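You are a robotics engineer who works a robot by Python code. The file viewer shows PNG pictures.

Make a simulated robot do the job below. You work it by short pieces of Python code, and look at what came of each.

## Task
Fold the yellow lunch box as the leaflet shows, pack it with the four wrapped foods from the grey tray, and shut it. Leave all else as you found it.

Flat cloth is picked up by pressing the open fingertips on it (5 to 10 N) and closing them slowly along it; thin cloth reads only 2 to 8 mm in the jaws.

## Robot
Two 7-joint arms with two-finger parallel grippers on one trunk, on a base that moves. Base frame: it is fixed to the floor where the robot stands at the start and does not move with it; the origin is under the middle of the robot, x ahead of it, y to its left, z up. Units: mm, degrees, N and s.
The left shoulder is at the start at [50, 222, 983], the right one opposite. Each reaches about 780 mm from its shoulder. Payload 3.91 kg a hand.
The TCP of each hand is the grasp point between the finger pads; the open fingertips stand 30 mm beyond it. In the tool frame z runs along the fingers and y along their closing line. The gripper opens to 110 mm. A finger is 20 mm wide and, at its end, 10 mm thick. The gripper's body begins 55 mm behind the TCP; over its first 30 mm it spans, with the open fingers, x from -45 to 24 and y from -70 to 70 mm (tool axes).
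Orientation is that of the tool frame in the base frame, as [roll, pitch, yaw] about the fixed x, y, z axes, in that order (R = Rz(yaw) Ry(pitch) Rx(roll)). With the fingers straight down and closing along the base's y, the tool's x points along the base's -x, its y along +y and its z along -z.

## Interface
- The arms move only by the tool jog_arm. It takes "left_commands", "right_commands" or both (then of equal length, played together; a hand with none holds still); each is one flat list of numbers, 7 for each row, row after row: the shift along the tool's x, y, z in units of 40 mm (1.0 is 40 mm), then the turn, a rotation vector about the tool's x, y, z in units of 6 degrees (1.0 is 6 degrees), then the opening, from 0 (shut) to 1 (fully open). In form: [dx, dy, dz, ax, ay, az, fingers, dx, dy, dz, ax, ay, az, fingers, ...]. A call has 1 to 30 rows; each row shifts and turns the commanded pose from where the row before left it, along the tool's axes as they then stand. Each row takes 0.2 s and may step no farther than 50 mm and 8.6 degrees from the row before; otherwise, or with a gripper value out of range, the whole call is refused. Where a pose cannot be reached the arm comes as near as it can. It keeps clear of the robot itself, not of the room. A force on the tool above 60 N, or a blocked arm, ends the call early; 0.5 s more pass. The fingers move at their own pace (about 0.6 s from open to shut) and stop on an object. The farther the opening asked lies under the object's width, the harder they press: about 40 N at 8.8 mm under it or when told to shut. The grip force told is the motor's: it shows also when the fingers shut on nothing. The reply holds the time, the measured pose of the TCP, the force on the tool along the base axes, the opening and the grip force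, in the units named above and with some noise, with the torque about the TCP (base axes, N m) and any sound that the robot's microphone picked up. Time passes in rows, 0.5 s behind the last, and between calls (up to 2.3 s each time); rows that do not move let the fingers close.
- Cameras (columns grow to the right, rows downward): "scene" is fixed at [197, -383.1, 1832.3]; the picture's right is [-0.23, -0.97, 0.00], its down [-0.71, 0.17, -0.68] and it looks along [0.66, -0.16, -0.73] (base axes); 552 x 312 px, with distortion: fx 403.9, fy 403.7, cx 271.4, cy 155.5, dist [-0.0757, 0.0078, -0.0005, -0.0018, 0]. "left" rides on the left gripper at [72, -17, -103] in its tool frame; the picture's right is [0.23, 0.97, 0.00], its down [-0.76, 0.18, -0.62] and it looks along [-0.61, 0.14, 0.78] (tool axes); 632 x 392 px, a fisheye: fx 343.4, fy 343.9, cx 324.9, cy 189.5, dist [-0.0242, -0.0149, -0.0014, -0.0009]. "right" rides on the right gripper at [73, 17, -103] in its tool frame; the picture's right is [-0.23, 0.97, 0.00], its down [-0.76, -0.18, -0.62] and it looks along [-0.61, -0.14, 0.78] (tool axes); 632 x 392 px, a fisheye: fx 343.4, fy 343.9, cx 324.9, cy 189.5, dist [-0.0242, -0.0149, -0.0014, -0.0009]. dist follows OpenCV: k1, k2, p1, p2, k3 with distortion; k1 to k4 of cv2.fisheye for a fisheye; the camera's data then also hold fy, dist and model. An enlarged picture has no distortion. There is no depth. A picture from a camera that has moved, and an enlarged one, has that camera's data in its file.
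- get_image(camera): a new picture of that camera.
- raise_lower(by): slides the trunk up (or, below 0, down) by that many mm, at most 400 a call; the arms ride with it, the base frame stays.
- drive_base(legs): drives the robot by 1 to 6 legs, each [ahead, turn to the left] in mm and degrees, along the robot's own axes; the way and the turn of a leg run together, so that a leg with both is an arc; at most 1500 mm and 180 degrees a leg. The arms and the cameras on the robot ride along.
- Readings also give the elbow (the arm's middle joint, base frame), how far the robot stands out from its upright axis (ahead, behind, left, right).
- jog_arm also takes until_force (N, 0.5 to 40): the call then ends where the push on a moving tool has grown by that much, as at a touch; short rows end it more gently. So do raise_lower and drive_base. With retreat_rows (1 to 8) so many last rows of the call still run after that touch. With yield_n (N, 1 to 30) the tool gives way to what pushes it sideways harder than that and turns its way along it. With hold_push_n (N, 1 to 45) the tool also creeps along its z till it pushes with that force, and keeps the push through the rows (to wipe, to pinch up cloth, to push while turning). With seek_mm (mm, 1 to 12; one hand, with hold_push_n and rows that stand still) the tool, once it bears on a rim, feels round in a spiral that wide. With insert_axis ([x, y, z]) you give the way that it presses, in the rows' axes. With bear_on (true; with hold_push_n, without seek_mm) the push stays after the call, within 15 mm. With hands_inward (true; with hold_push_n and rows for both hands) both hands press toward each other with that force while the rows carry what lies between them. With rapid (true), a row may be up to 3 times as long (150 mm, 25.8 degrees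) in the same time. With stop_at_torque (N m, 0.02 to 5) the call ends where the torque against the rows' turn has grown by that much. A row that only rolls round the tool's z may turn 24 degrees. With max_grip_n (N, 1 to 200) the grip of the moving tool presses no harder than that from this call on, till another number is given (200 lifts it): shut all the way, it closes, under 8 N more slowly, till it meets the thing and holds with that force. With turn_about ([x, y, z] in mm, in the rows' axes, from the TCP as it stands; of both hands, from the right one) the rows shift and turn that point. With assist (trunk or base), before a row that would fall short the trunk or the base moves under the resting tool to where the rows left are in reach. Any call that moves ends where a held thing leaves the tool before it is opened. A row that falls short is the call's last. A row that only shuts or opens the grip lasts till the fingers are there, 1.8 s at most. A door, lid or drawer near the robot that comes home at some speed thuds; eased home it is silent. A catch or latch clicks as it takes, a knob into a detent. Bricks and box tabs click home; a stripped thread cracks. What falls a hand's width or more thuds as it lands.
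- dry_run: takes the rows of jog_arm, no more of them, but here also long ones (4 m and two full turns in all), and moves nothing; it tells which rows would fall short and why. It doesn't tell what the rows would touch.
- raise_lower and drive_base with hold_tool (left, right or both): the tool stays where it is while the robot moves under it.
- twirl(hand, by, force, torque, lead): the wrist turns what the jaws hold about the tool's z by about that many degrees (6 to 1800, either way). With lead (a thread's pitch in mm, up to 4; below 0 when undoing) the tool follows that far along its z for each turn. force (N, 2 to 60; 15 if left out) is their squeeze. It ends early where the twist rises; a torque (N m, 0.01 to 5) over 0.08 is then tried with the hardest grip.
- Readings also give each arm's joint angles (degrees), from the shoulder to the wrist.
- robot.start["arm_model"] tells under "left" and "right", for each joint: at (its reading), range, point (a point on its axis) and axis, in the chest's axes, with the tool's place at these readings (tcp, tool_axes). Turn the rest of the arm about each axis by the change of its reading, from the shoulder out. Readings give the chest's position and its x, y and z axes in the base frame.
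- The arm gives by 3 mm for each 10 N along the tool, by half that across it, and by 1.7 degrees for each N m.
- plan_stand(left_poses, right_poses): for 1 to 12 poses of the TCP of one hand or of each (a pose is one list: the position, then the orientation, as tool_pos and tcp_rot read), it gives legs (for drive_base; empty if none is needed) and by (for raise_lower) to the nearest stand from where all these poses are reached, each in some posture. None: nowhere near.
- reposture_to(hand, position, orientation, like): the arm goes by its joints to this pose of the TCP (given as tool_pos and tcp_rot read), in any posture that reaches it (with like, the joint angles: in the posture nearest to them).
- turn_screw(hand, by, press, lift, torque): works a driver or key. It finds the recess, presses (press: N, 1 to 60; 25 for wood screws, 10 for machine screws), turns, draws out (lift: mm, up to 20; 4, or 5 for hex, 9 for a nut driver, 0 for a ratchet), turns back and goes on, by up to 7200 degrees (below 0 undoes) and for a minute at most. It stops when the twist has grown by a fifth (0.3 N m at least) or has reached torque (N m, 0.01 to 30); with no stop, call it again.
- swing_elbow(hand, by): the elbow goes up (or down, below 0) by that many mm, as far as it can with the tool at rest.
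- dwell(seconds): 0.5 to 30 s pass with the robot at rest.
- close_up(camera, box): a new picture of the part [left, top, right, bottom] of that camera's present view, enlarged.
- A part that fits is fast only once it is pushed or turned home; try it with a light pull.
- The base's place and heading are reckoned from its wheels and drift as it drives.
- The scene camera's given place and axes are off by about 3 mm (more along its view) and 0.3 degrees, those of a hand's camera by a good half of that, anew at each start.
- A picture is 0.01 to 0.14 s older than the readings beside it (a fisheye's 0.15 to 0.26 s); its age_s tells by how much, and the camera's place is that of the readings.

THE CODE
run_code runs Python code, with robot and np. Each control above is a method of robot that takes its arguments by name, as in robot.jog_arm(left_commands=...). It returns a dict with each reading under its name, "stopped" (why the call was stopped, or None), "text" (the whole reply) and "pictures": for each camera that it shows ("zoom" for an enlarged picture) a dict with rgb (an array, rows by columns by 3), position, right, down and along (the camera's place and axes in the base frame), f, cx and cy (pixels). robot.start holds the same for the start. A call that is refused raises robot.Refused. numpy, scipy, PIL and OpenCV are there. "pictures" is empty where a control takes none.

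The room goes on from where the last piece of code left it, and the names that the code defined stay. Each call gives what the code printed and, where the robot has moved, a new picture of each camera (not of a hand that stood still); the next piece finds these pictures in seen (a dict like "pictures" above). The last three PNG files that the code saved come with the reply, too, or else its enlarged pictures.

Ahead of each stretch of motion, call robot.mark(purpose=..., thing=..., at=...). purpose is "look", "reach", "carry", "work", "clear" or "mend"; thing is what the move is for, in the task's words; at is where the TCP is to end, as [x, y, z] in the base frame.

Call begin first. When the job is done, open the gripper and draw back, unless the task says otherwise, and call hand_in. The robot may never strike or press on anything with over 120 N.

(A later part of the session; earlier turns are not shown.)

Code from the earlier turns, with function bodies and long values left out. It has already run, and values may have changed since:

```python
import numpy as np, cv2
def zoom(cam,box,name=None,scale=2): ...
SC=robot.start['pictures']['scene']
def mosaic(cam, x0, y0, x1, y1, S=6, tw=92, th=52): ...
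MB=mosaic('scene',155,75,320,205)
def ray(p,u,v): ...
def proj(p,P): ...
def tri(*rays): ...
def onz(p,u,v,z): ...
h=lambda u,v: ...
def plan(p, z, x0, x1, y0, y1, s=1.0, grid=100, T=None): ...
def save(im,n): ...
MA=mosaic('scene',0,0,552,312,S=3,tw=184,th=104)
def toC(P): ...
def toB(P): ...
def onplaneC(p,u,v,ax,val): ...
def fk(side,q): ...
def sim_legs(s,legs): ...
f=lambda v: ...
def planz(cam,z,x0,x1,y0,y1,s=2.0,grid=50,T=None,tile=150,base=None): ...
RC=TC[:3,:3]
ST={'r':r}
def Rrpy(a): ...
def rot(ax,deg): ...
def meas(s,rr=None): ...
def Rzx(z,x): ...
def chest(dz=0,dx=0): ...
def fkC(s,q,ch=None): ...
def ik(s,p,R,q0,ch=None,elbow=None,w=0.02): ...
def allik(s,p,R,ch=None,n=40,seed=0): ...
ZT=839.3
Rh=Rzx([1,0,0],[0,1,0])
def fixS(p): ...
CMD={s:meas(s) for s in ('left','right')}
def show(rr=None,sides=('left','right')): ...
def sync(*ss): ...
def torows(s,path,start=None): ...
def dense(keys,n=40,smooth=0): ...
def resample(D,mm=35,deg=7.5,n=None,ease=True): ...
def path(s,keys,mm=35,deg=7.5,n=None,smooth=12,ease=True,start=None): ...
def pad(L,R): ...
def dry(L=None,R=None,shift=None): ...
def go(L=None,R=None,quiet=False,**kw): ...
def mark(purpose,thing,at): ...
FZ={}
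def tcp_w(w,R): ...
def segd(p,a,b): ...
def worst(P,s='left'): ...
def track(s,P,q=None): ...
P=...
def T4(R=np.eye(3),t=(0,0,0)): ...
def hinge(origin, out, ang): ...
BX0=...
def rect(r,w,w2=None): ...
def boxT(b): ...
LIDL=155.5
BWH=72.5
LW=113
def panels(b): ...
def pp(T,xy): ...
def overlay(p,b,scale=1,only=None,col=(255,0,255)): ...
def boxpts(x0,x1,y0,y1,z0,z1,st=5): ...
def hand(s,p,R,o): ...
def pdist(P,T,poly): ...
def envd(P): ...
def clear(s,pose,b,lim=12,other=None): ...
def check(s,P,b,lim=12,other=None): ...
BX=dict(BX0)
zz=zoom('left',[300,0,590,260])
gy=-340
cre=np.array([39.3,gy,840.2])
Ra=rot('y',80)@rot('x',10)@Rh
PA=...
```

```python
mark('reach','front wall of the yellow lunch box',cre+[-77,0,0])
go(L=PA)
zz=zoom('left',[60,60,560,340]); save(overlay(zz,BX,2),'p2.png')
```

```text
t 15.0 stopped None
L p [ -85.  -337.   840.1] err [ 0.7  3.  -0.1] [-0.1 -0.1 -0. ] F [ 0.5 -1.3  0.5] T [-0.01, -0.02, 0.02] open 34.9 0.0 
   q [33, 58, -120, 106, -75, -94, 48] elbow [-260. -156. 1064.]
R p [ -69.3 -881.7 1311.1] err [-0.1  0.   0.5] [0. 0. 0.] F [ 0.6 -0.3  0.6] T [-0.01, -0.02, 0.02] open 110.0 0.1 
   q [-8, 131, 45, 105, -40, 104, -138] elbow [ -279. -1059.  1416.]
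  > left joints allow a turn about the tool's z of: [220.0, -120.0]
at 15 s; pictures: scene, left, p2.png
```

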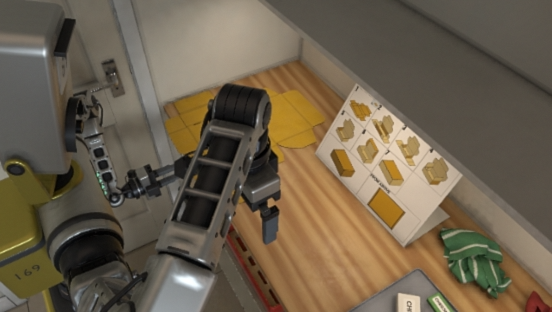

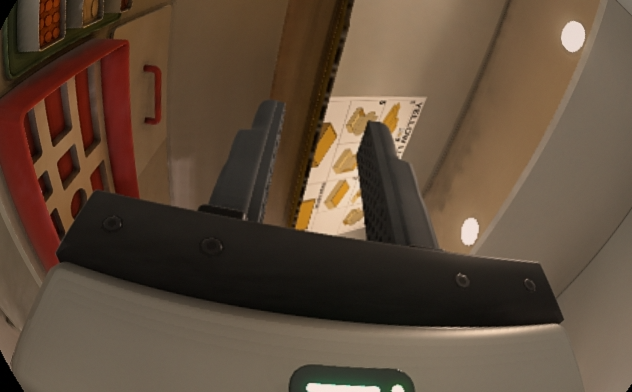

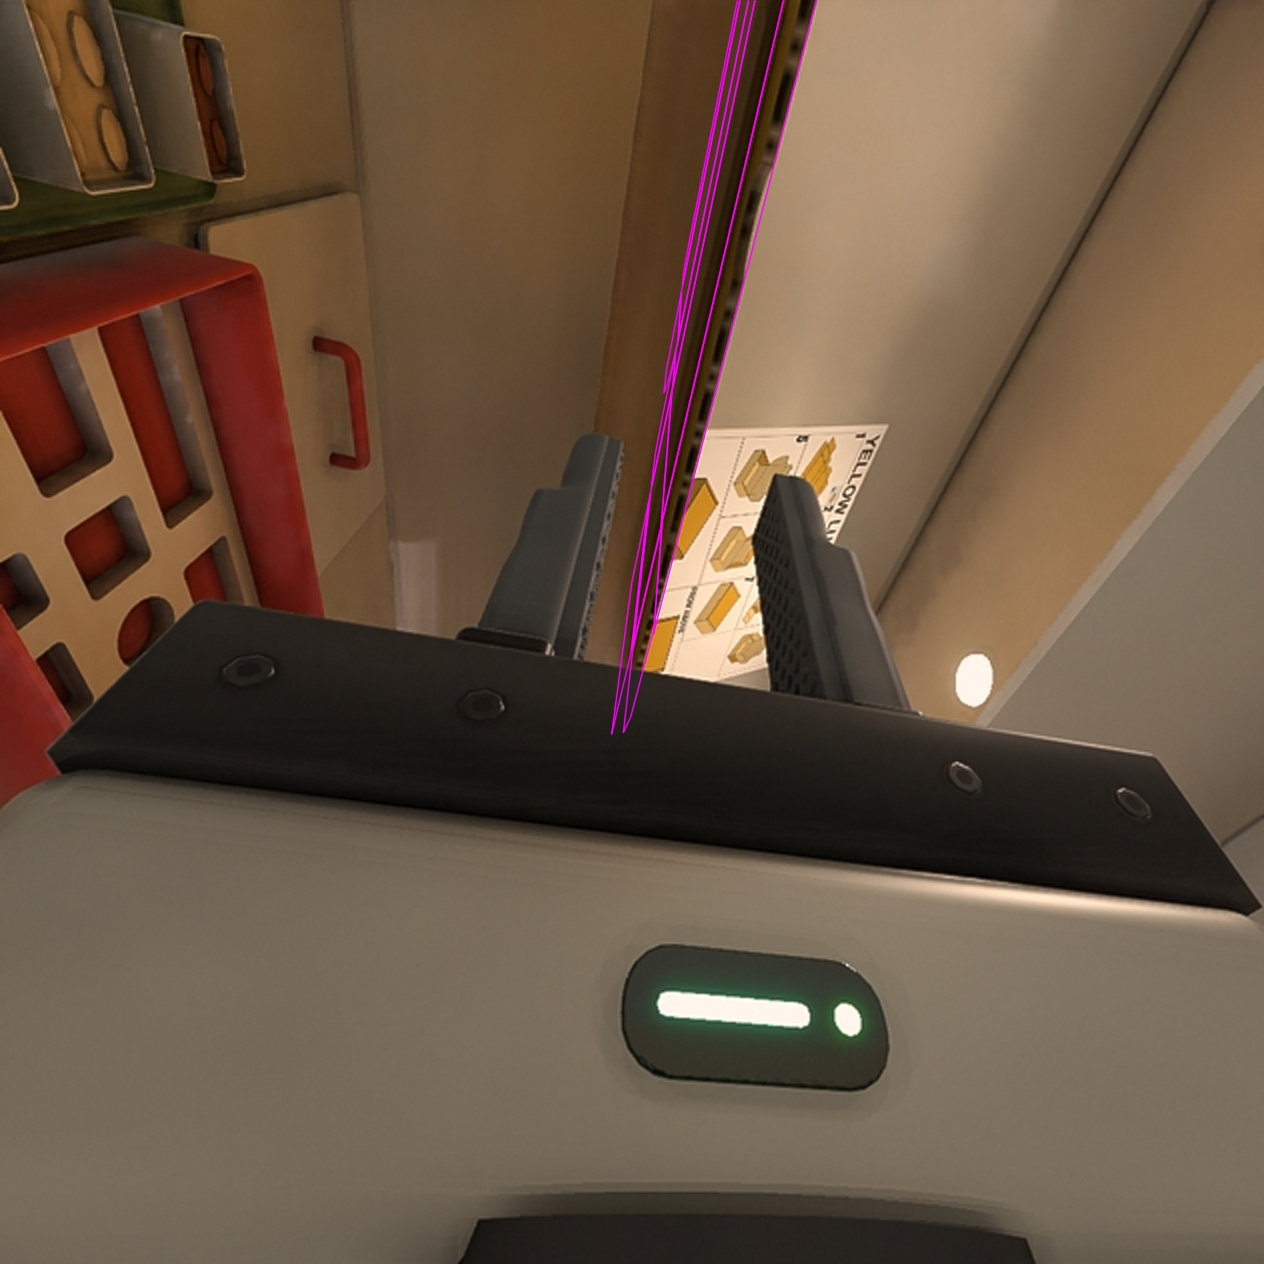

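```python
z1=zoom('left',[285,20,385,130],'p1.png',2)
z2=zoom('left',[295,85,435,240],'p2.png',2)
pl=seen['left']
# cabinet lower front edge in left picture, with the scene camera's plane
o=toC(SC['position']); a=onplaneC(MA,807,20,0,300)-o; b=onplaneC(MA,1739,808,0,300)-o; nrm=np.cross(a,b)
for uv in ((608,5),(560,120),(520,190),(480,250)):
    oo,d=ray(pl,*uv); oo=toC(oo); d=d@RC; print(oo+d*((o-oo)@nrm)/(d@nrm))
# rectify on the plane X=-34
def rectify(p,O,U,V,w,h_,s):
    u=(np.arange(int(w*s))+.5)/s; v=(np.arange(int(h_*s))+.5)/s
    P=np.array(O,float)+u[None,:,None]*np.array(U,float)+v[:,None,None]*np.array(V,float)
    uv=proj(p,toB(P)).astype(np.float32); return cv2.remap(p['rgb'],uv[...,0],uv[...,1],cv2.INTER_CUBIC)
im=rectify(z1,[-34,-295,850],[0,-1,0],[0,0,-1],50,20,24)
for zz_ in range(832,850,2): cv2.line(im,(0,(850-zz_)*24),(60,(850-zz_)*24),(0,255,255),1); cv2.putText(im,str(zz_),(62,(850-zz_)*24+4),0,.5,(255,255,255),1)
save(im,'p3.png')
```

```text
[ 286.7 -123.2 1295.5]
[ 289.6 -378.2 1295.8]
[ 290.5 -548.4 1297.3]
[ 290.  -729.5 1300.1]
at 15 s; pictures: p1.png, p2.png, p3.png
```

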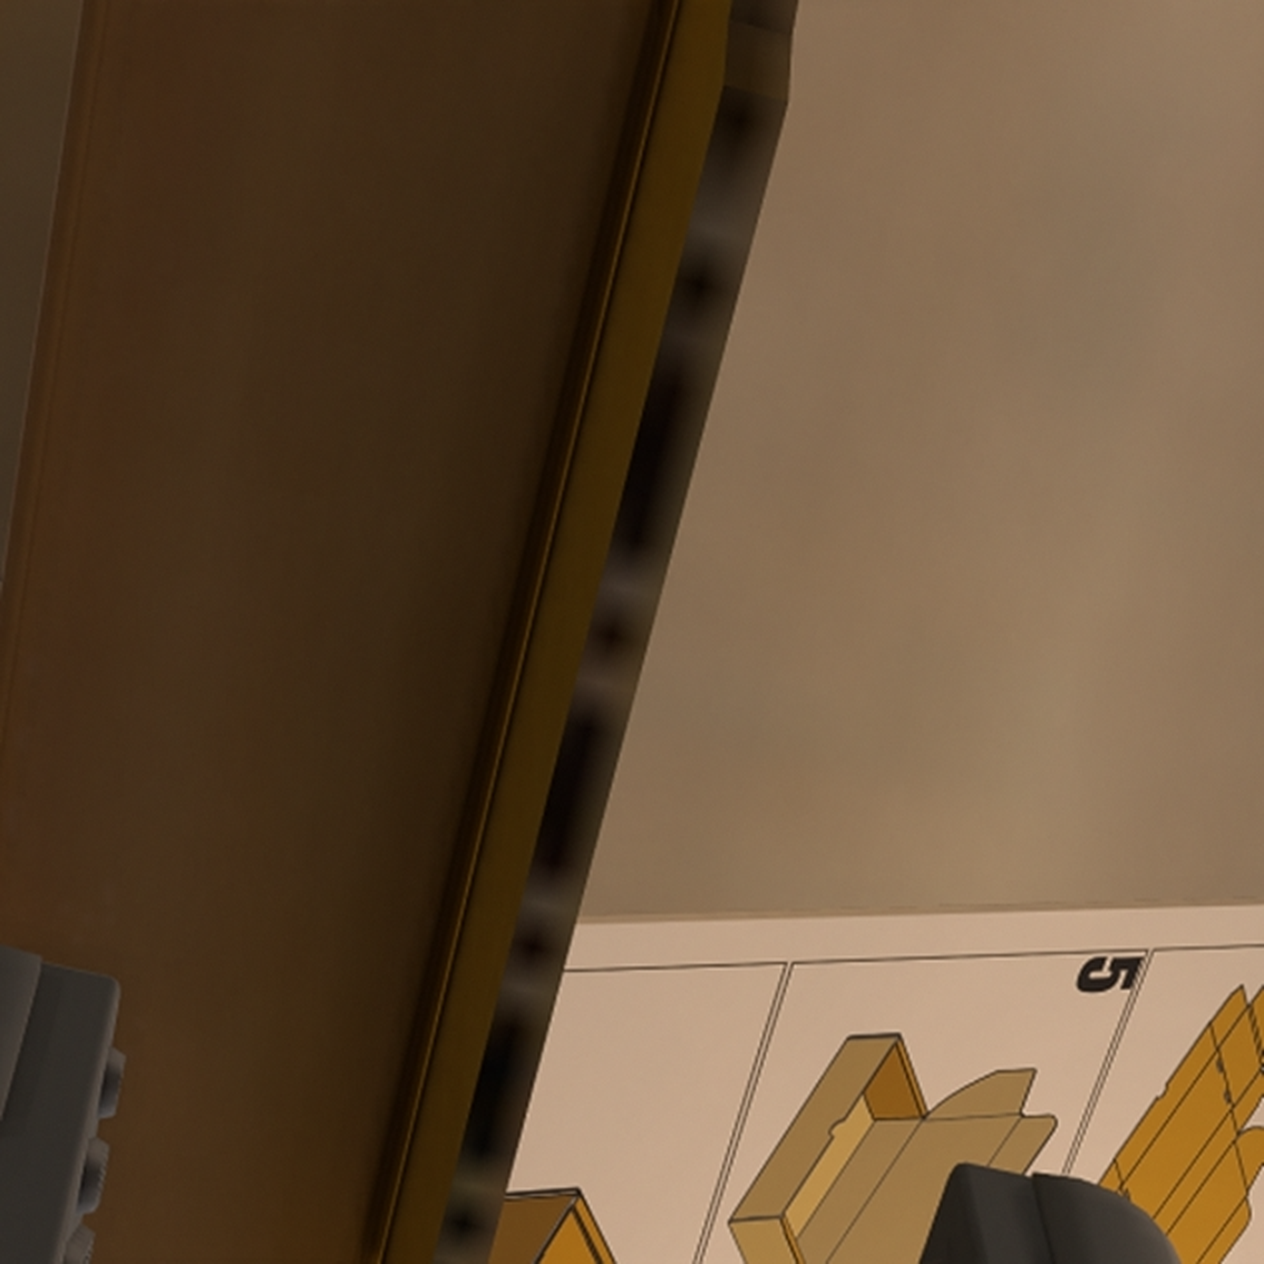

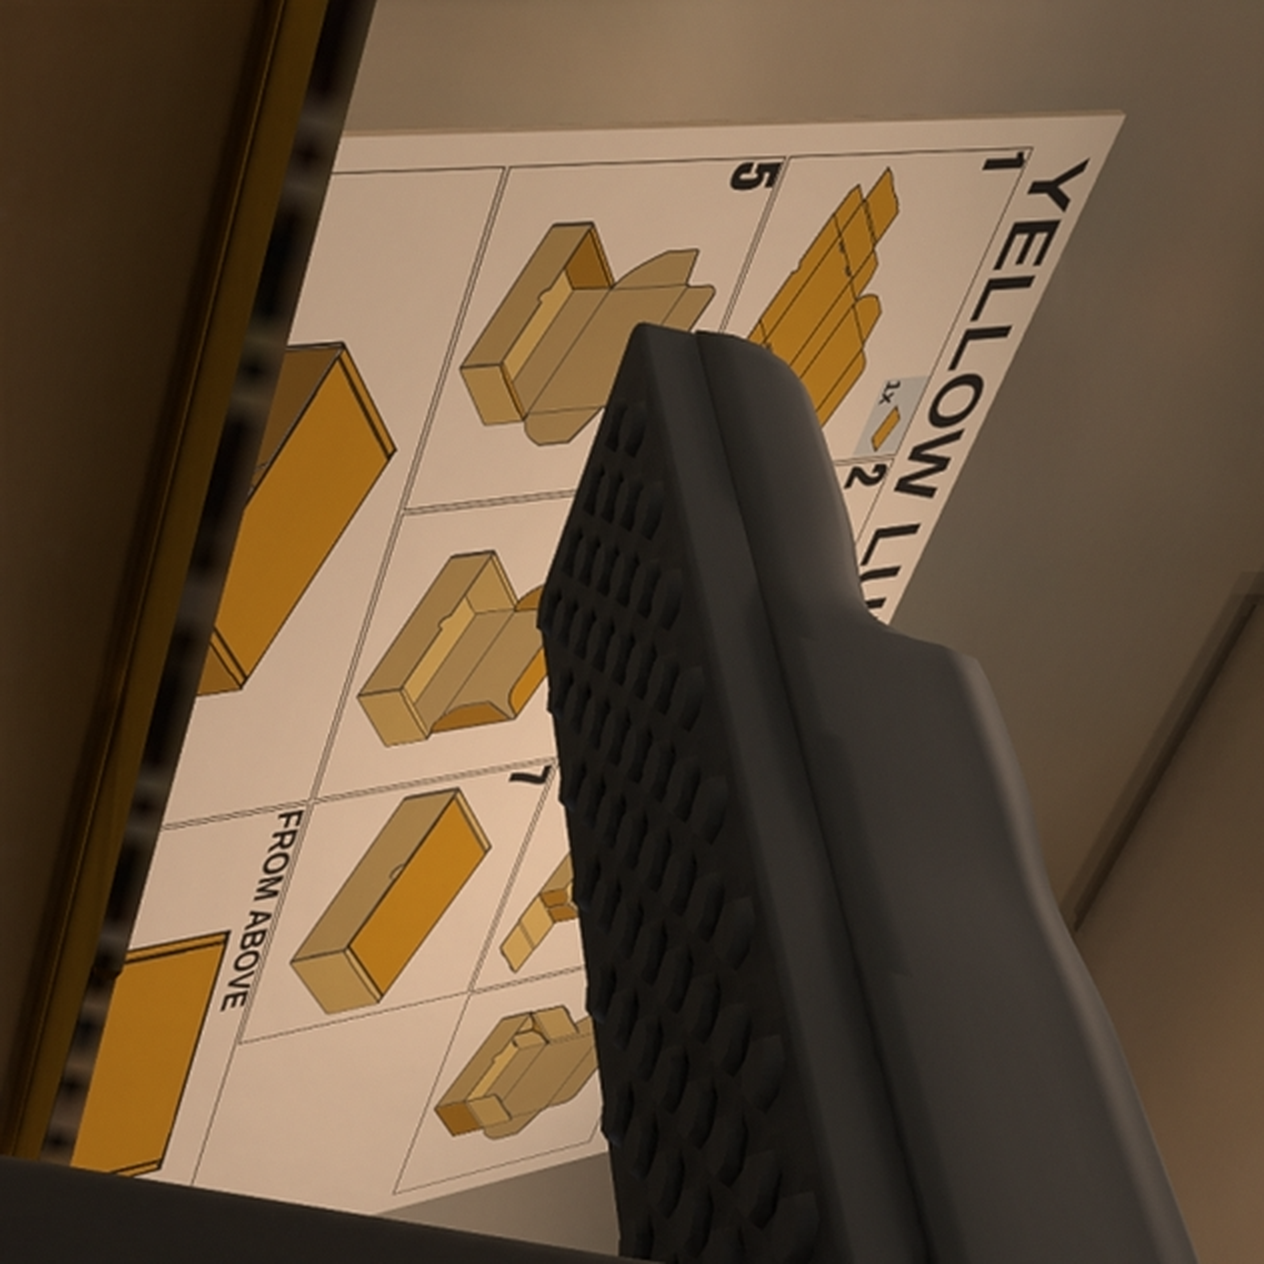

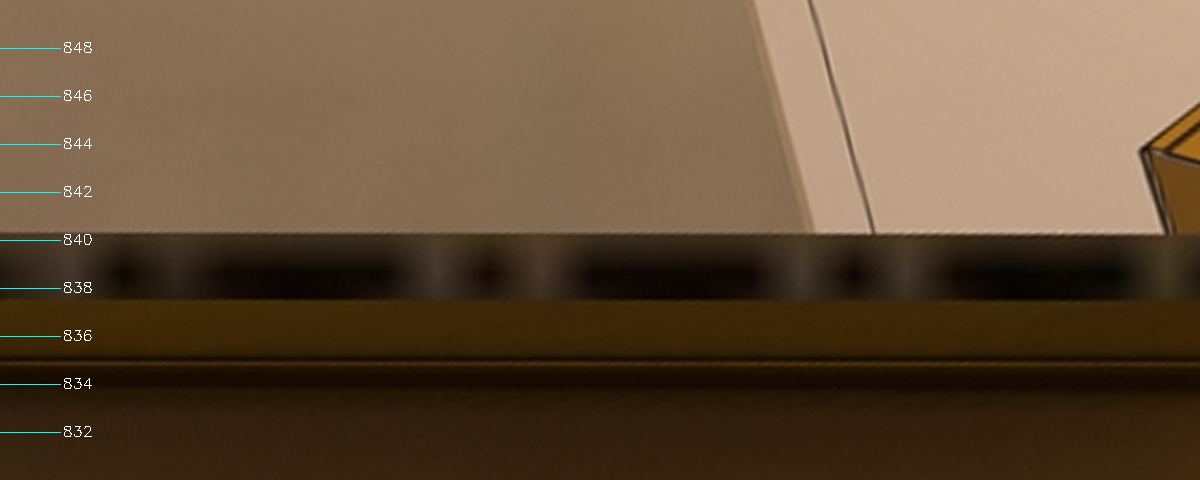

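```python
ZT=837.5; ZB=838.9; BX['z']=ZB
def hand(s,p,R,o):
    sg=-17 if s=='left' else 17; h_=o/2
    f=np.vstack([boxpts(-10,10,h_,h_+10,0,30,3),boxpts(-10,10,h_,h_+15,-30,0,4),boxpts(-10,10,h_,h_+20,-55,-30,4)])
    d={'f+':f,'f-':f*[1,-1,1],'body':boxpts(-45,24,-70,70,-115,-55,6),'cam':boxpts(52,96,sg-22,sg+22,-140,-95,6),'wrist':boxpts(-40,40,-40,40,-230,-115,10)}
    return {k:v@R.T+p for k,v in d.items()}
CMD['left']=(np.array([-85.2,-337.3,840.1]),CMD['left'][1])
gy=-337.3; cre=np.array([39.3,gy,ZB+0.2])
P=path('left',[(cre+[-76,0,0],Rh,22)],n=4)
P+=[(P[-1][0],Rh,0)]
mark('reach','front wall of the yellow lunch box',P[-1][0])
go(L=P+[P[-1]]*2)
def Mabout(s,c):
    rr=ST['r']; p,R=meas(s); F=np.array(rr[s+'_force'])@RC; T=np.array(rr[s+'_torque'])@RC
    return np.round(T+np.cross((p-c)/1000,F),3).tolist()
print(Mabout('left',cre))
if 0.3<ST['r']['left_opening']<5:
    A=[4,11]+list(np.linspace(19,110,13))+[115]
    P=[(cre+rot('y',a)@[-76,0,0],rot('y',a)@Rh,0) for a in A]
    mark('work','front wall of the yellow lunch box',P[-1][0])
    go(L=P+[P[-1]]*3); print(Mabout('left',cre))
```

```text
t 17.1 stopped None
L p [ -35.8 -339.8  841.1] err [ 0.9 -2.5  2. ] [ 0.  -0.6  0.1] F [-0.3  0.3  5.3] T [0.02, -0.14, 0.03] open 2.5 39.6 
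   q [39, 56, -118, 103, -70, -89, 48] elbow [-239. -165. 1064.]
R p [ -69.7 -881.9 1311. ] err [-0.5 -0.2  0.4] [0. 0. 0.] F [-0.4 -0.1 -0.1] T [0.01, 0.01, 0.0] open 110.0 0.1 
   q [-8, 131, 45, 105, -40, 104, -138] elbow [ -280. -1060.  1416.]
  > left joints allow a turn about the tool's z of: [220.0, -120.0]
[0.009, 0.256, 0.007]
t 21.0 stopped None
L p [  71.8 -339.8  911.6] err [ 0.4 -2.5  3.6] [-0.3  0.2 -0.3] F [0.6 2.1 4.9] T [-0.18, -0.06, 0.09] open 2.5 39.5 
   q [84, 37, -107, 66, 106, -92, -65] elbow [ -98. -236. 1185.]
R p [ -69.7 -881.6 1311.1] err [-0.5  0.   0.5] [0.1 0.1 0.1] F [ 0.6 -0.8  0.2] T [-0.01, 0.01, 0.0] open 110.0 0.1 
   q [-8, 131, 45, 105, -40, 104, -138] elbow [ -277. -1061.  1418.]
  > left joints allow a turn about the tool's z of: [100.0, -240.0]
[-0.35, -0.179, 0.16]
at 21 s; pictures: scene, left
```

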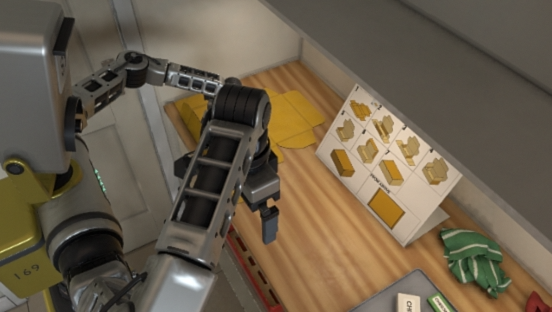

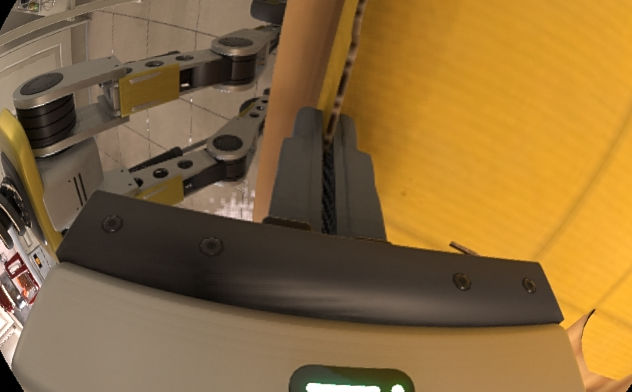

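```python
cre=np.array([39.3,gy,ZB+1.7])
P=[(cre+rot('y',a)@[-76,0,0],rot('y',a)@Rh,0) for a in (110,103,96,90)]
mark('work','front wall of the yellow lunch box',P[-1][0])
go(L=P+[P[-1]]*4); print(Mabout('left',cre)); print(ST['r']['chest position'],ST['r']['robot x, y, heading'])
```

```text
t 22.7 stopped None
L p [  37.2 -340.2  919. ] err [-2.1 -2.9  2.4] [-0.3 -0.4 -0. ] F [0.4 0.2 3.6] T [-0.14, -0.11, -0.02] open 2.5 39.9 
   q [89, 57, -109, 103, 85, -70, -44] elbow [-170. -157. 1206.]
R p [ -69. -881. 1311.] err [0.2 0.7 0.4] [-0. -0.  0.] F [0.1 0.5 0. ] T [-0.01, 0.0, -0.01] open 110.0 0.1 
   q [-8, 131, 45, 105, -40, 104, -138] elbow [ -278. -1057.  1418.]
  > left joints allow a turn about the tool's z of: [120.0, -210.0]
[-0.171, -0.069, -0.019]
[737.9, -60.9, 1216.0] [737.9, -60.8, -72.8]
at 23 s; pictures: scene, left
```

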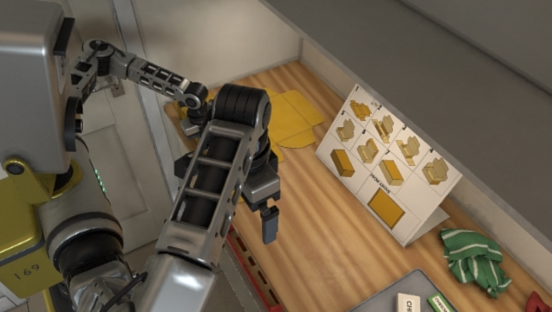

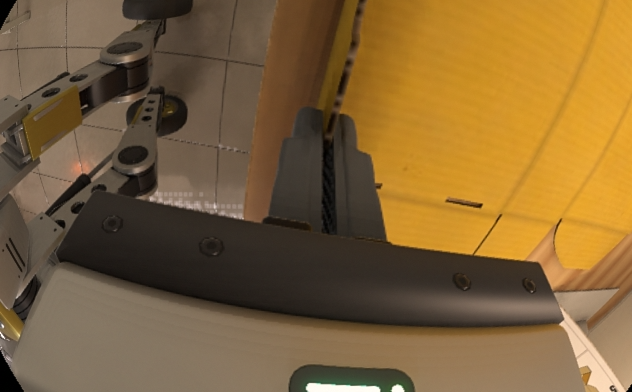

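```python
gy=-340.1; CMD['left']=(CMD['left'][0]+[0,-2.8,0],CMD['left'][1])
cre=np.array([39.3,gy,ZB+2.2])
arcF=lambda a:(cre+rot('y',a)@[-76,0,0],rot('y',a)@Rh,0)
P=[arcF(a) for a in (95,103,111,119,127,133,136)]
t=dry(L=P)
if t.startswith('every'):
    mark('work','front wall of the yellow lunch box',P[-1][0])
    go(L=P+[P[-1]]*3); print(Mabout('left',cre))
    P=[arcF(a) for a in (132,124,116,108,100,94,90)]
    mark('work','front wall of the yellow lunch box',P[-1][0])
    go(L=P+[P[-1]]*4); print(Mabout('left',cre))
```

```text
dry: left hand would fall short: row 7 (row 7: joint 6 at its end (1 is at the shoulder); short by 4.0 mm and 3.0 degrees; the last pose is in reach with the trunk moved by -100.0 mm; with assist the robot looks for a place from which the rows are in reach)
at 23 s; pictures: scene
```

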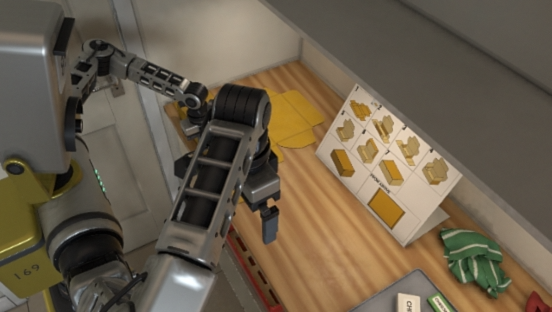

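```python
def Lpose(c,a,Rb=np.eye(3)): return (np.array(c,float)+Rb@rot('y',a)@[-76,0,0],Rb@rot('y',a)@Rh,0)
c1=np.array([5,gy-15,ZB+2.2])
As=(95,103,111,119,127,133,136); fs=(0.08,0.25,0.45,0.65,0.83,0.95,1)
P=[Lpose(cre+(c1-cre)*f,a) for a,f in zip(As,fs)]
t=dry(L=P)
if t.startswith('every'):
    mark('work','front wall of the yellow lunch box',P[-1][0])
    go(L=P+[P[-1]]*3); print(Mabout('left',c1))
    P=[Lpose(c1,a) for a in (132,124,116,108,100,94,90)]
    mark('work','front wall of the yellow lunch box',P[-1][0])
    go(L=P+[P[-1]]*4); print(Mabout('left',c1))
    BX.update(x=c1[0]+80,y=-281.3-15,F=90)
    zz=zoom('left',[250,0,600,280]); save(overlay(zz,BX,2),'p2.png')
    zz=zoom('right',[430,0,632,230]); save(overlay(zz,BX,2),'p1.png')
```

```text
dry: every row is in reach
t 24.8 stopped None
L p [  58.9 -354.7  896.3] err [-0.7  0.4  2.4] [-0.2 -0.2 -0. ] F [ 1.8 -0.2  4. ] T [-0.05, -0.12, -0.01] open 2.5 40.1 
   q [76, 20, -108, 36, 111, -111, -76] elbow [ -67. -308. 1140.]
R p [ -69.  -881.2 1310.8] err [0.2 0.5 0.2] [-0. -0.  0.] F [0.7 0.2 0.5] T [0.0, 0.0, 0.02] open 110.0 0.2 
   q [-8, 131, 45, 105, -40, 104, -138] elbow [ -278. -1057.  1418.]
  > left joints allow a turn about the tool's z of: [90.0, -250.0]
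[-0.042, -0.235, -0.021]
t 27.1 stopped None
L p [   3.7 -353.7  917.9] err [-1.3  1.4  0.8] [ 0.1  0.1 -0.4] F [ 0.9 -1.7  3.6] T [0.02, -0.12, -0.04] open 2.3 39.8 
   q [90, 59, -111, 112, 82, -71, -38] elbow [-180. -152. 1206.]
R p [ -68.9 -881.2 1310.9] err [0.3 0.4 0.3] [-0. -0.  0.] F [ 0.2 -0.6 -0.4] T [0.01, 0.01, 0.02] open 110.0 0.1 
   q [-8, 131, 45, 105, -40, 104, -138] elbow [ -280. -1059.  1418.]
  > left joints allow a turn about the tool's z of: [130.0, -210.0]
[0.154, -0.047, -0.039]
at 27 s; pictures: scene, left, p2.png, p1.png
```

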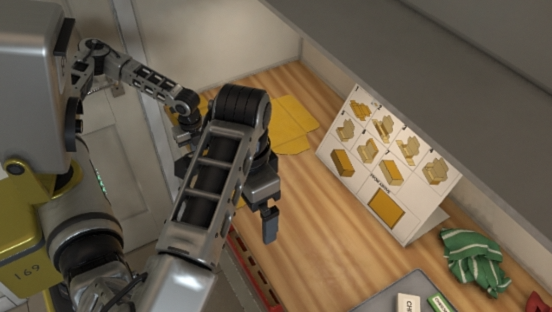

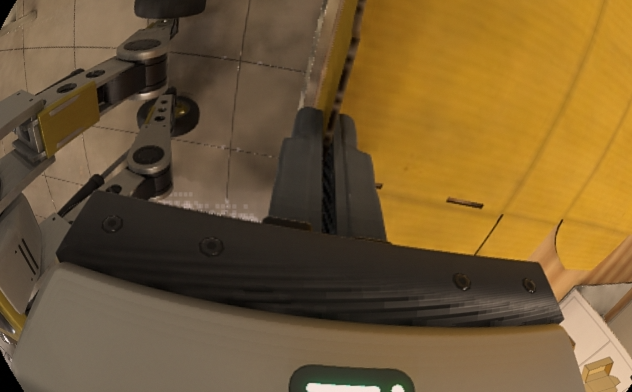

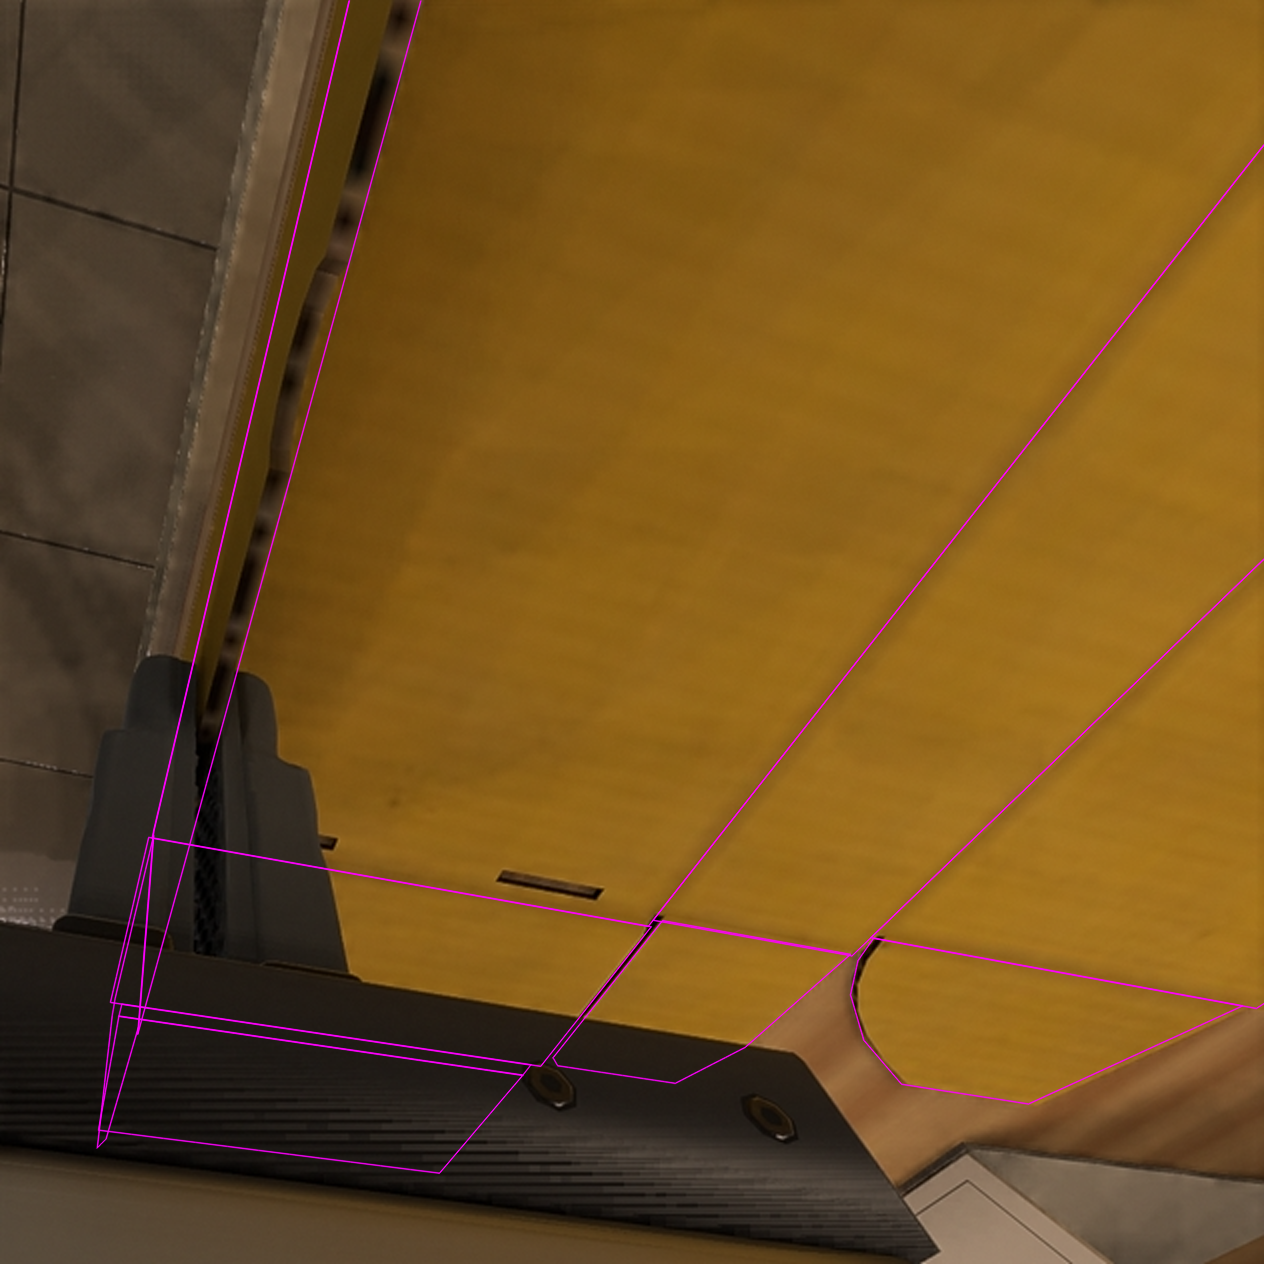

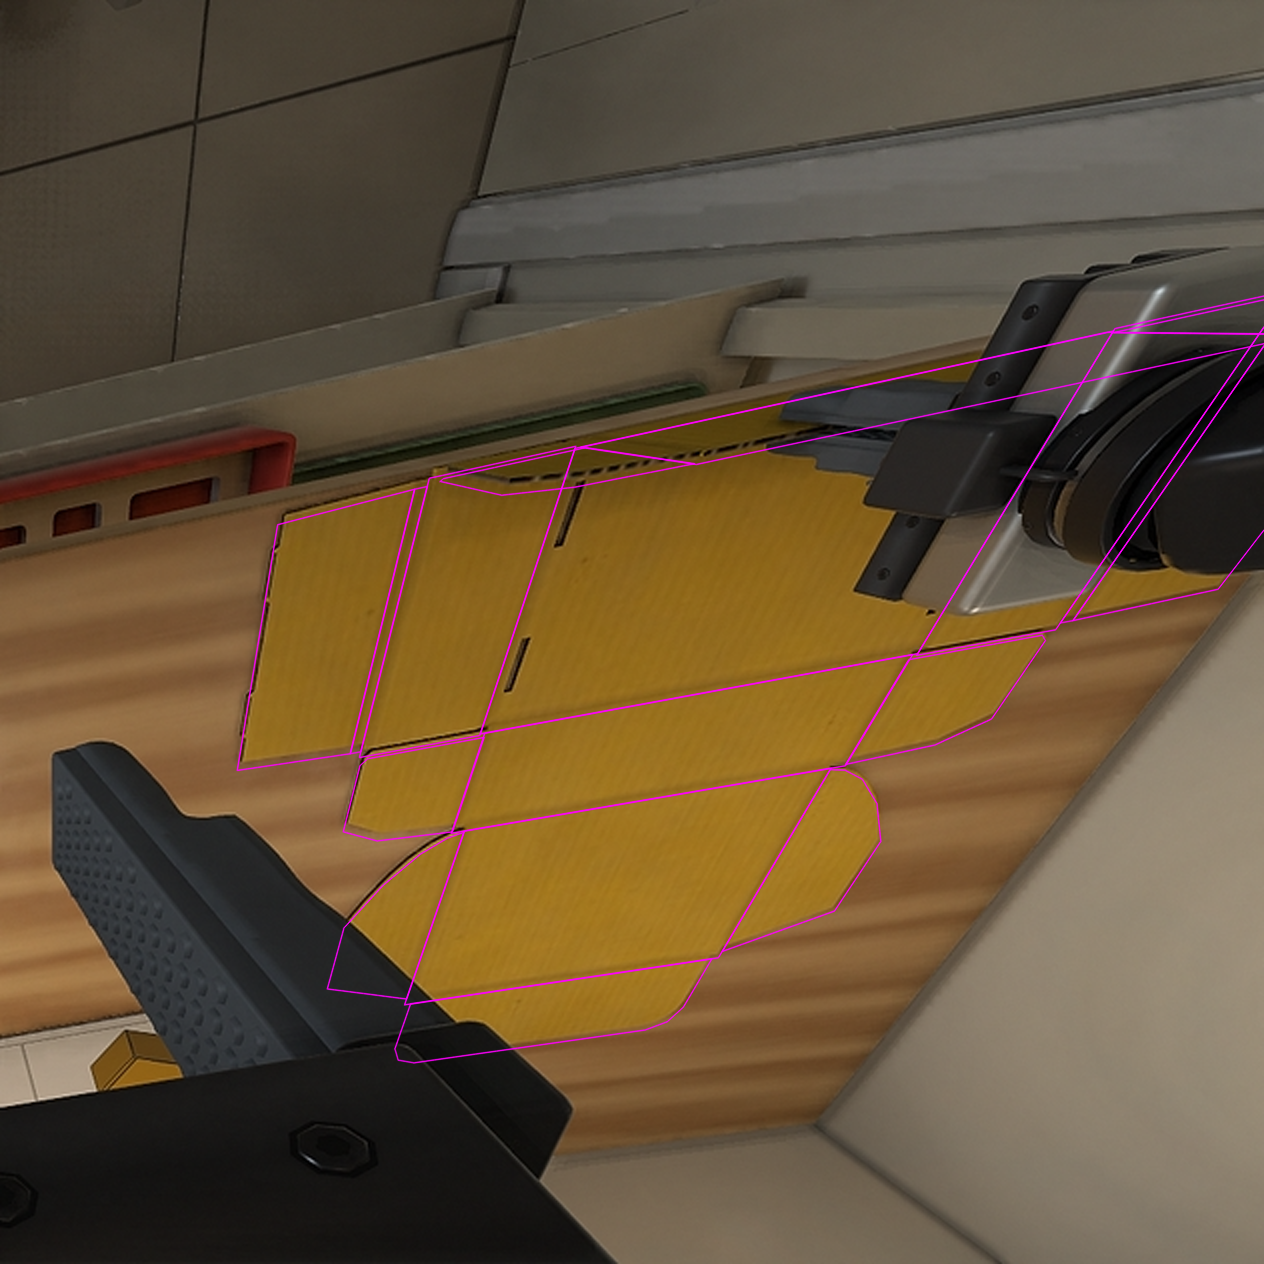

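```python
p0,R0=CMD['left']
P=[(p0+[-4,0,0],R0,25),(p0+[-9,0,0],R0,46),(p0+[-10,0,0],R0,46)]
mark('clear','front wall of the yellow lunch box',P[-1][0])
go(L=P)
BX.update(F=80)
zz=zoom('left',[250,0,600,280]); save(overlay(zz,BX,2),'p2.png')
zz=zoom('right',[490,0,632,140]); save(overlay(zz,BX,2),'p1.png')
```

```text
t 28.0 stopped None
L p [  -5.6 -353.3  919.3] err [-0.6  1.8  2.2] [ 0.3  0.2 -0.2] F [ 0.2  0.2 -0.7] T [-0.02, 0.01, -0.05] open 46.2 0.0 
   q [90, 60, -112, 114, 81, -71, -37] elbow [-182. -150. 1206.]
R p [ -68.7 -881.  1311. ] err [0.5 0.7 0.4] [-0. -0.  0.] F [-0.7 -0.3 -0.9] T [-0.0, -0.01, 0.0] open 110.0 0.1 
   q [-8, 131, 45, 105, -40, 104, -138] elbow [ -280. -1059.  1418.]
  > left joints allow a turn about the tool's z of: [130.0, -210.0]
at 28 s; pictures: scene, left, p2.png, p1.png
```

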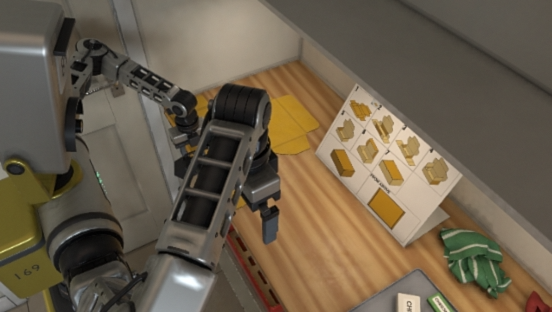

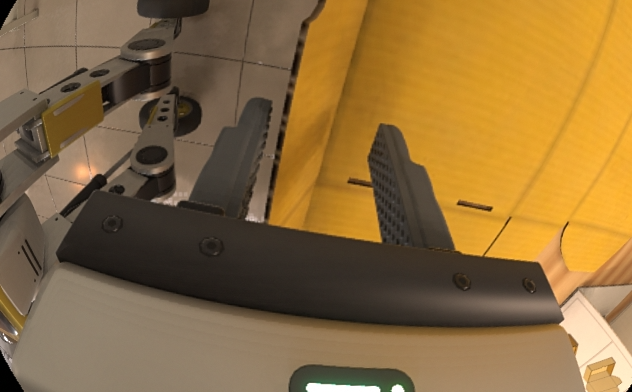

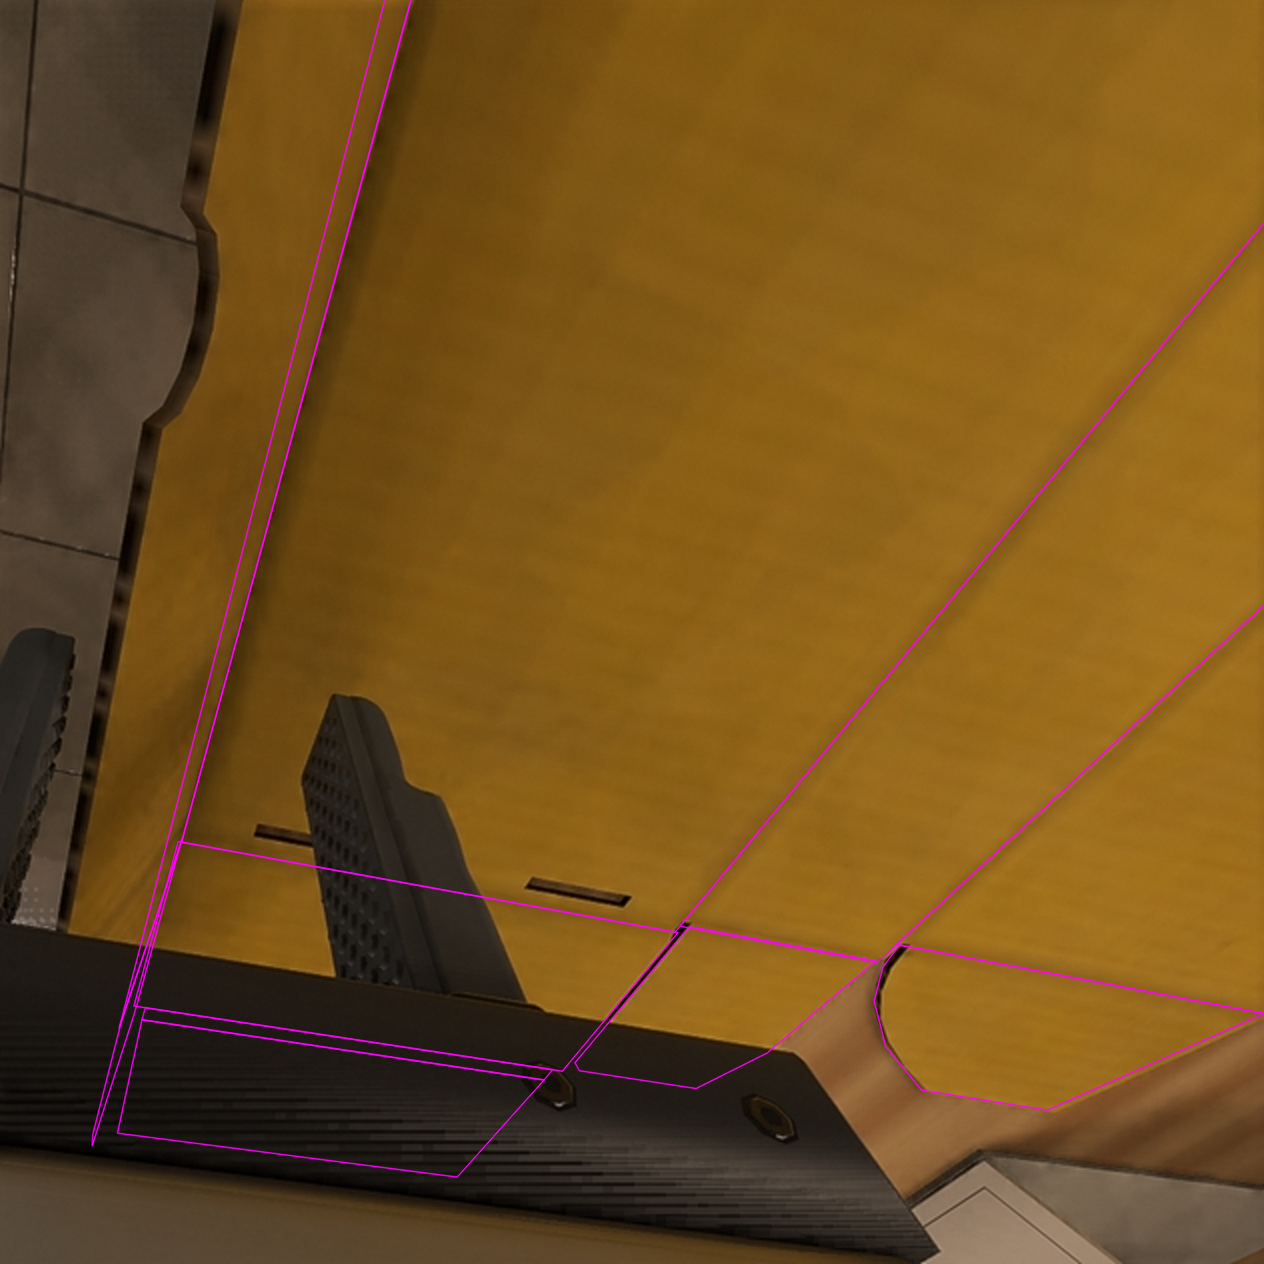

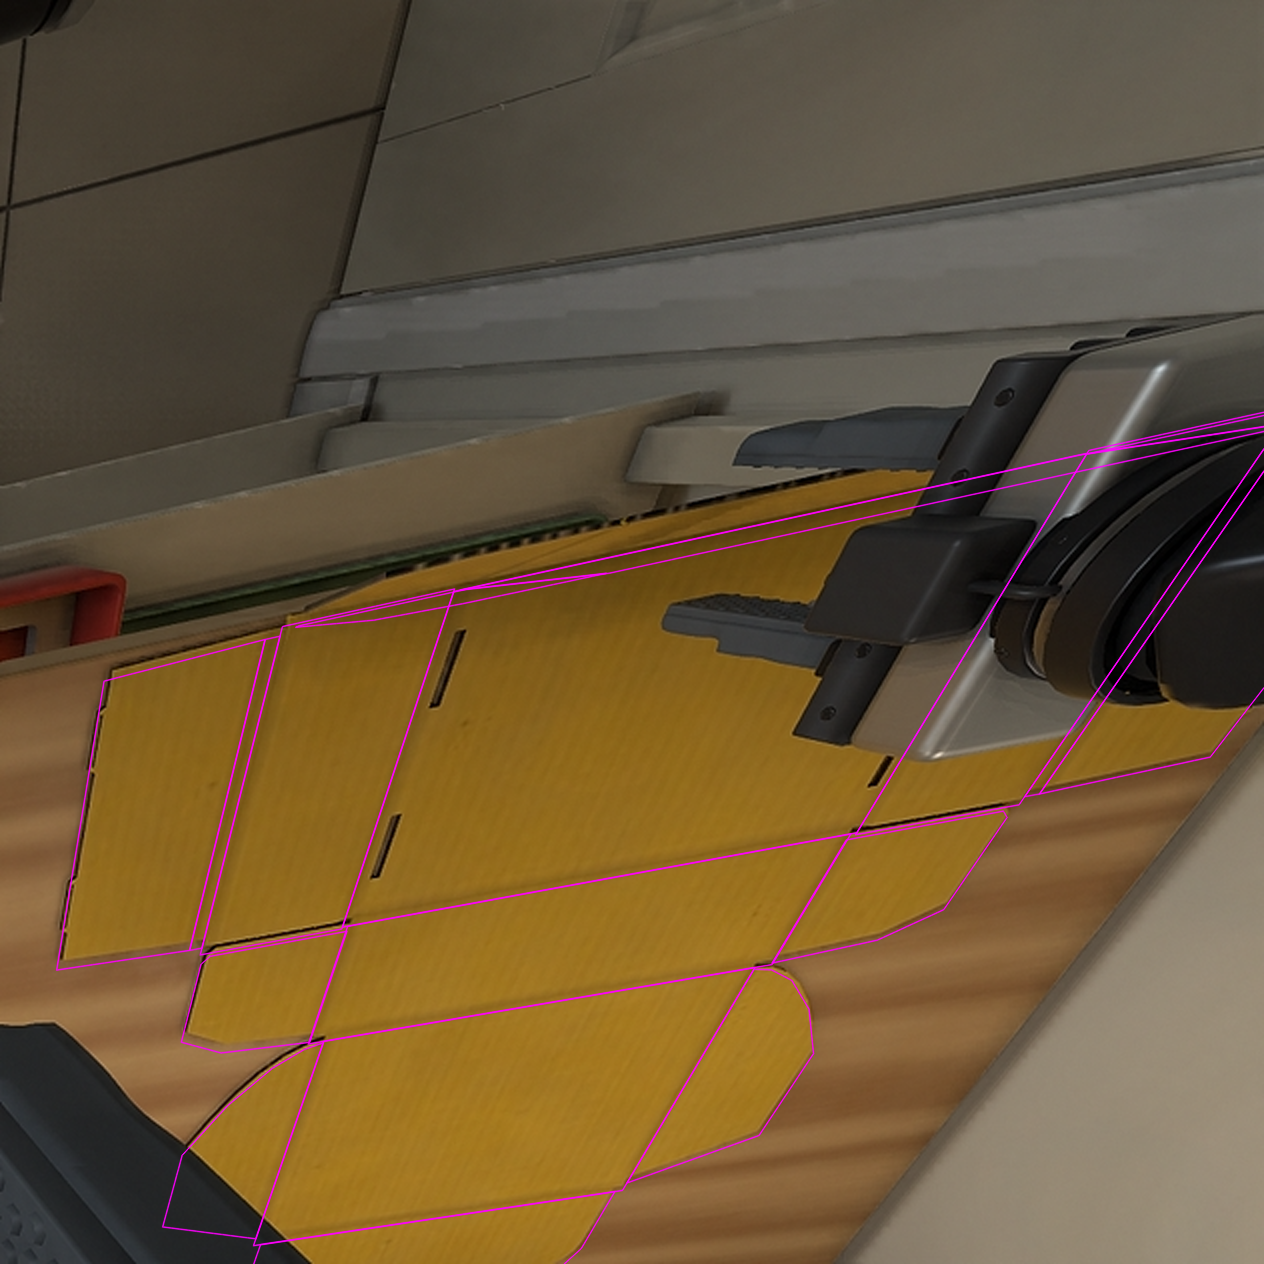

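```python
zz=zoom('left',[250,0,600,280])
for uv in ((221,20),(190,204),(150,425),(72,925)):
    best=min(((np.linalg.norm(proj(zz,toB(pp(panels({**BX,'F':a})['F'][0],[(73.3,y) for y in np.arange(-120,121,0.5)])))-h(*uv),axis=1).min(),a) for a in np.arange(40,90,0.25)))
    print(uv,best)
z3=zoom('left',[240,80,320,180],'p1.png',1.5)
```

```text
(221, 20) (np.float64(0.3028449081095616), np.float64(67.75))
(190, 204) (np.float64(1.4147598129091128), np.float64(68.0))
(150, 425) (np.float64(0.38229281786378144), np.float64(67.75))
(72, 925) (np.float64(0.4125603862443978), np.float64(69.0))
at 28 s; pictures: p1.png
```

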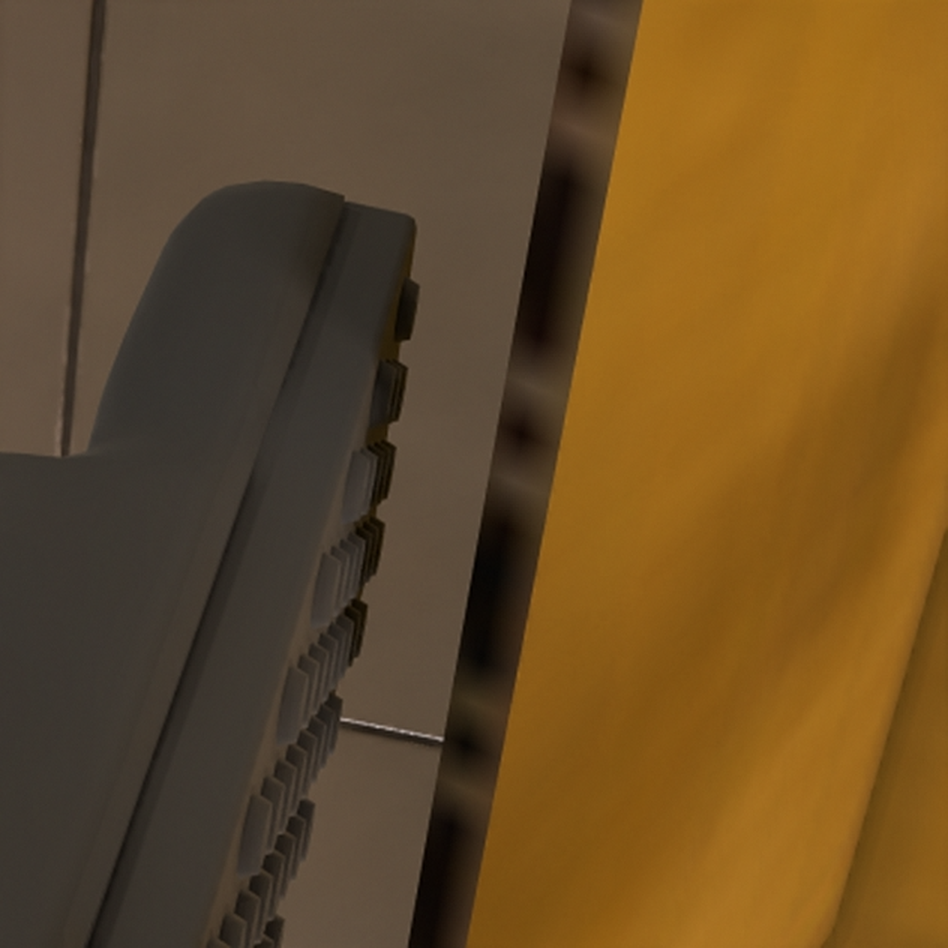

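```python
c1=np.array([4.5,-355.1,ZB+1.5])
def Lp(a,rad=86,o=0): return (c1+rot('y',a)@[-rad,0,0],rot('y',a)@Rh,o)
P=[(np.array([-14.,-355.1,919]),rot('y',83)@Rh,36),(np.array([-23.,-355.1,920]),rot('y',75)@Rh,24),Lp(70,o=14),Lp(70,o=0),Lp(70,o=0)]
P+=[Lp(a) for a in (75,83,91,99,107,115,123,130,135)]
def Lpress(a,ha,o,rad=56):
    R=rot('y',ha)@Rh; con=c1+rot('y',a)@[-rad,0,-1.4]      # on the wall's outer face
    return (con-R@[0,-o/2,30],R,o)
Q=[Lpress(137,133,12),Lpress(140,127,24),Lpress(145,120,28),Lpress(151,113,28),Lpress(157,106,28),Lpress(163,100,28),Lpress(168,95,28)]
check('left',Q,[{**BX,'F':a} for a in (137,140,145,151,157,163,168)],6)
t=dry(L=P+Q)
if t.startswith('every'):
    mark('work','front wall of the yellow lunch box',Q[-1][0])
    go(L=P+Q+[Q[-1]]*2); print(Mabout('left',c1))
    BX.update(F=168)
    zz=zoom('right',[490,0,632,140]); save(overlay(zz,BX,2),'p1.png')
```

```text
0 [  69. -355.  897.] f-/F:3
1 [  74. -355.  894.] f-/F:3
2 [  77. -355.  893.] f-/F:3
3 [  77. -355.  891.] f-/F:3
4 [  77. -355.  889.] f-/F:3
5 [  77. -355.  885.] f-/F:3
6 [  76. -355.  882.] f-/F:3
dry: every row is in reach
t 33.4 stopped None
L p [  71.4 -355.3  896.5] err [-4.2 -0.2 14.4] [ 0.4  1.  -0.2] F [-11.    4.4  31.4] T [0.27, 0.87, -0.05] open 29.7 6.4 
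   q [89, 44, -113, 86, 95, -71, -52] elbow [-121. -199. 1200.]
R p [ -72.  -880.5 1312.2] err [-2.8  1.2  1.6] [ 0.1 -0.2  0.1] F [-0.1  0.8  0.1] T [-0.01, -0.01, 0.03] open 110.0 0.1 
   q [-8, 131, 45, 105, -40, 104, -138] elbow [ -280. -1059.  1415.]
  > left joints allow a turn about the tool's z of: [120.0, -220.0]
[0.02, -1.849, 0.244]
at 34 s; pictures: scene, left, p1.png
```

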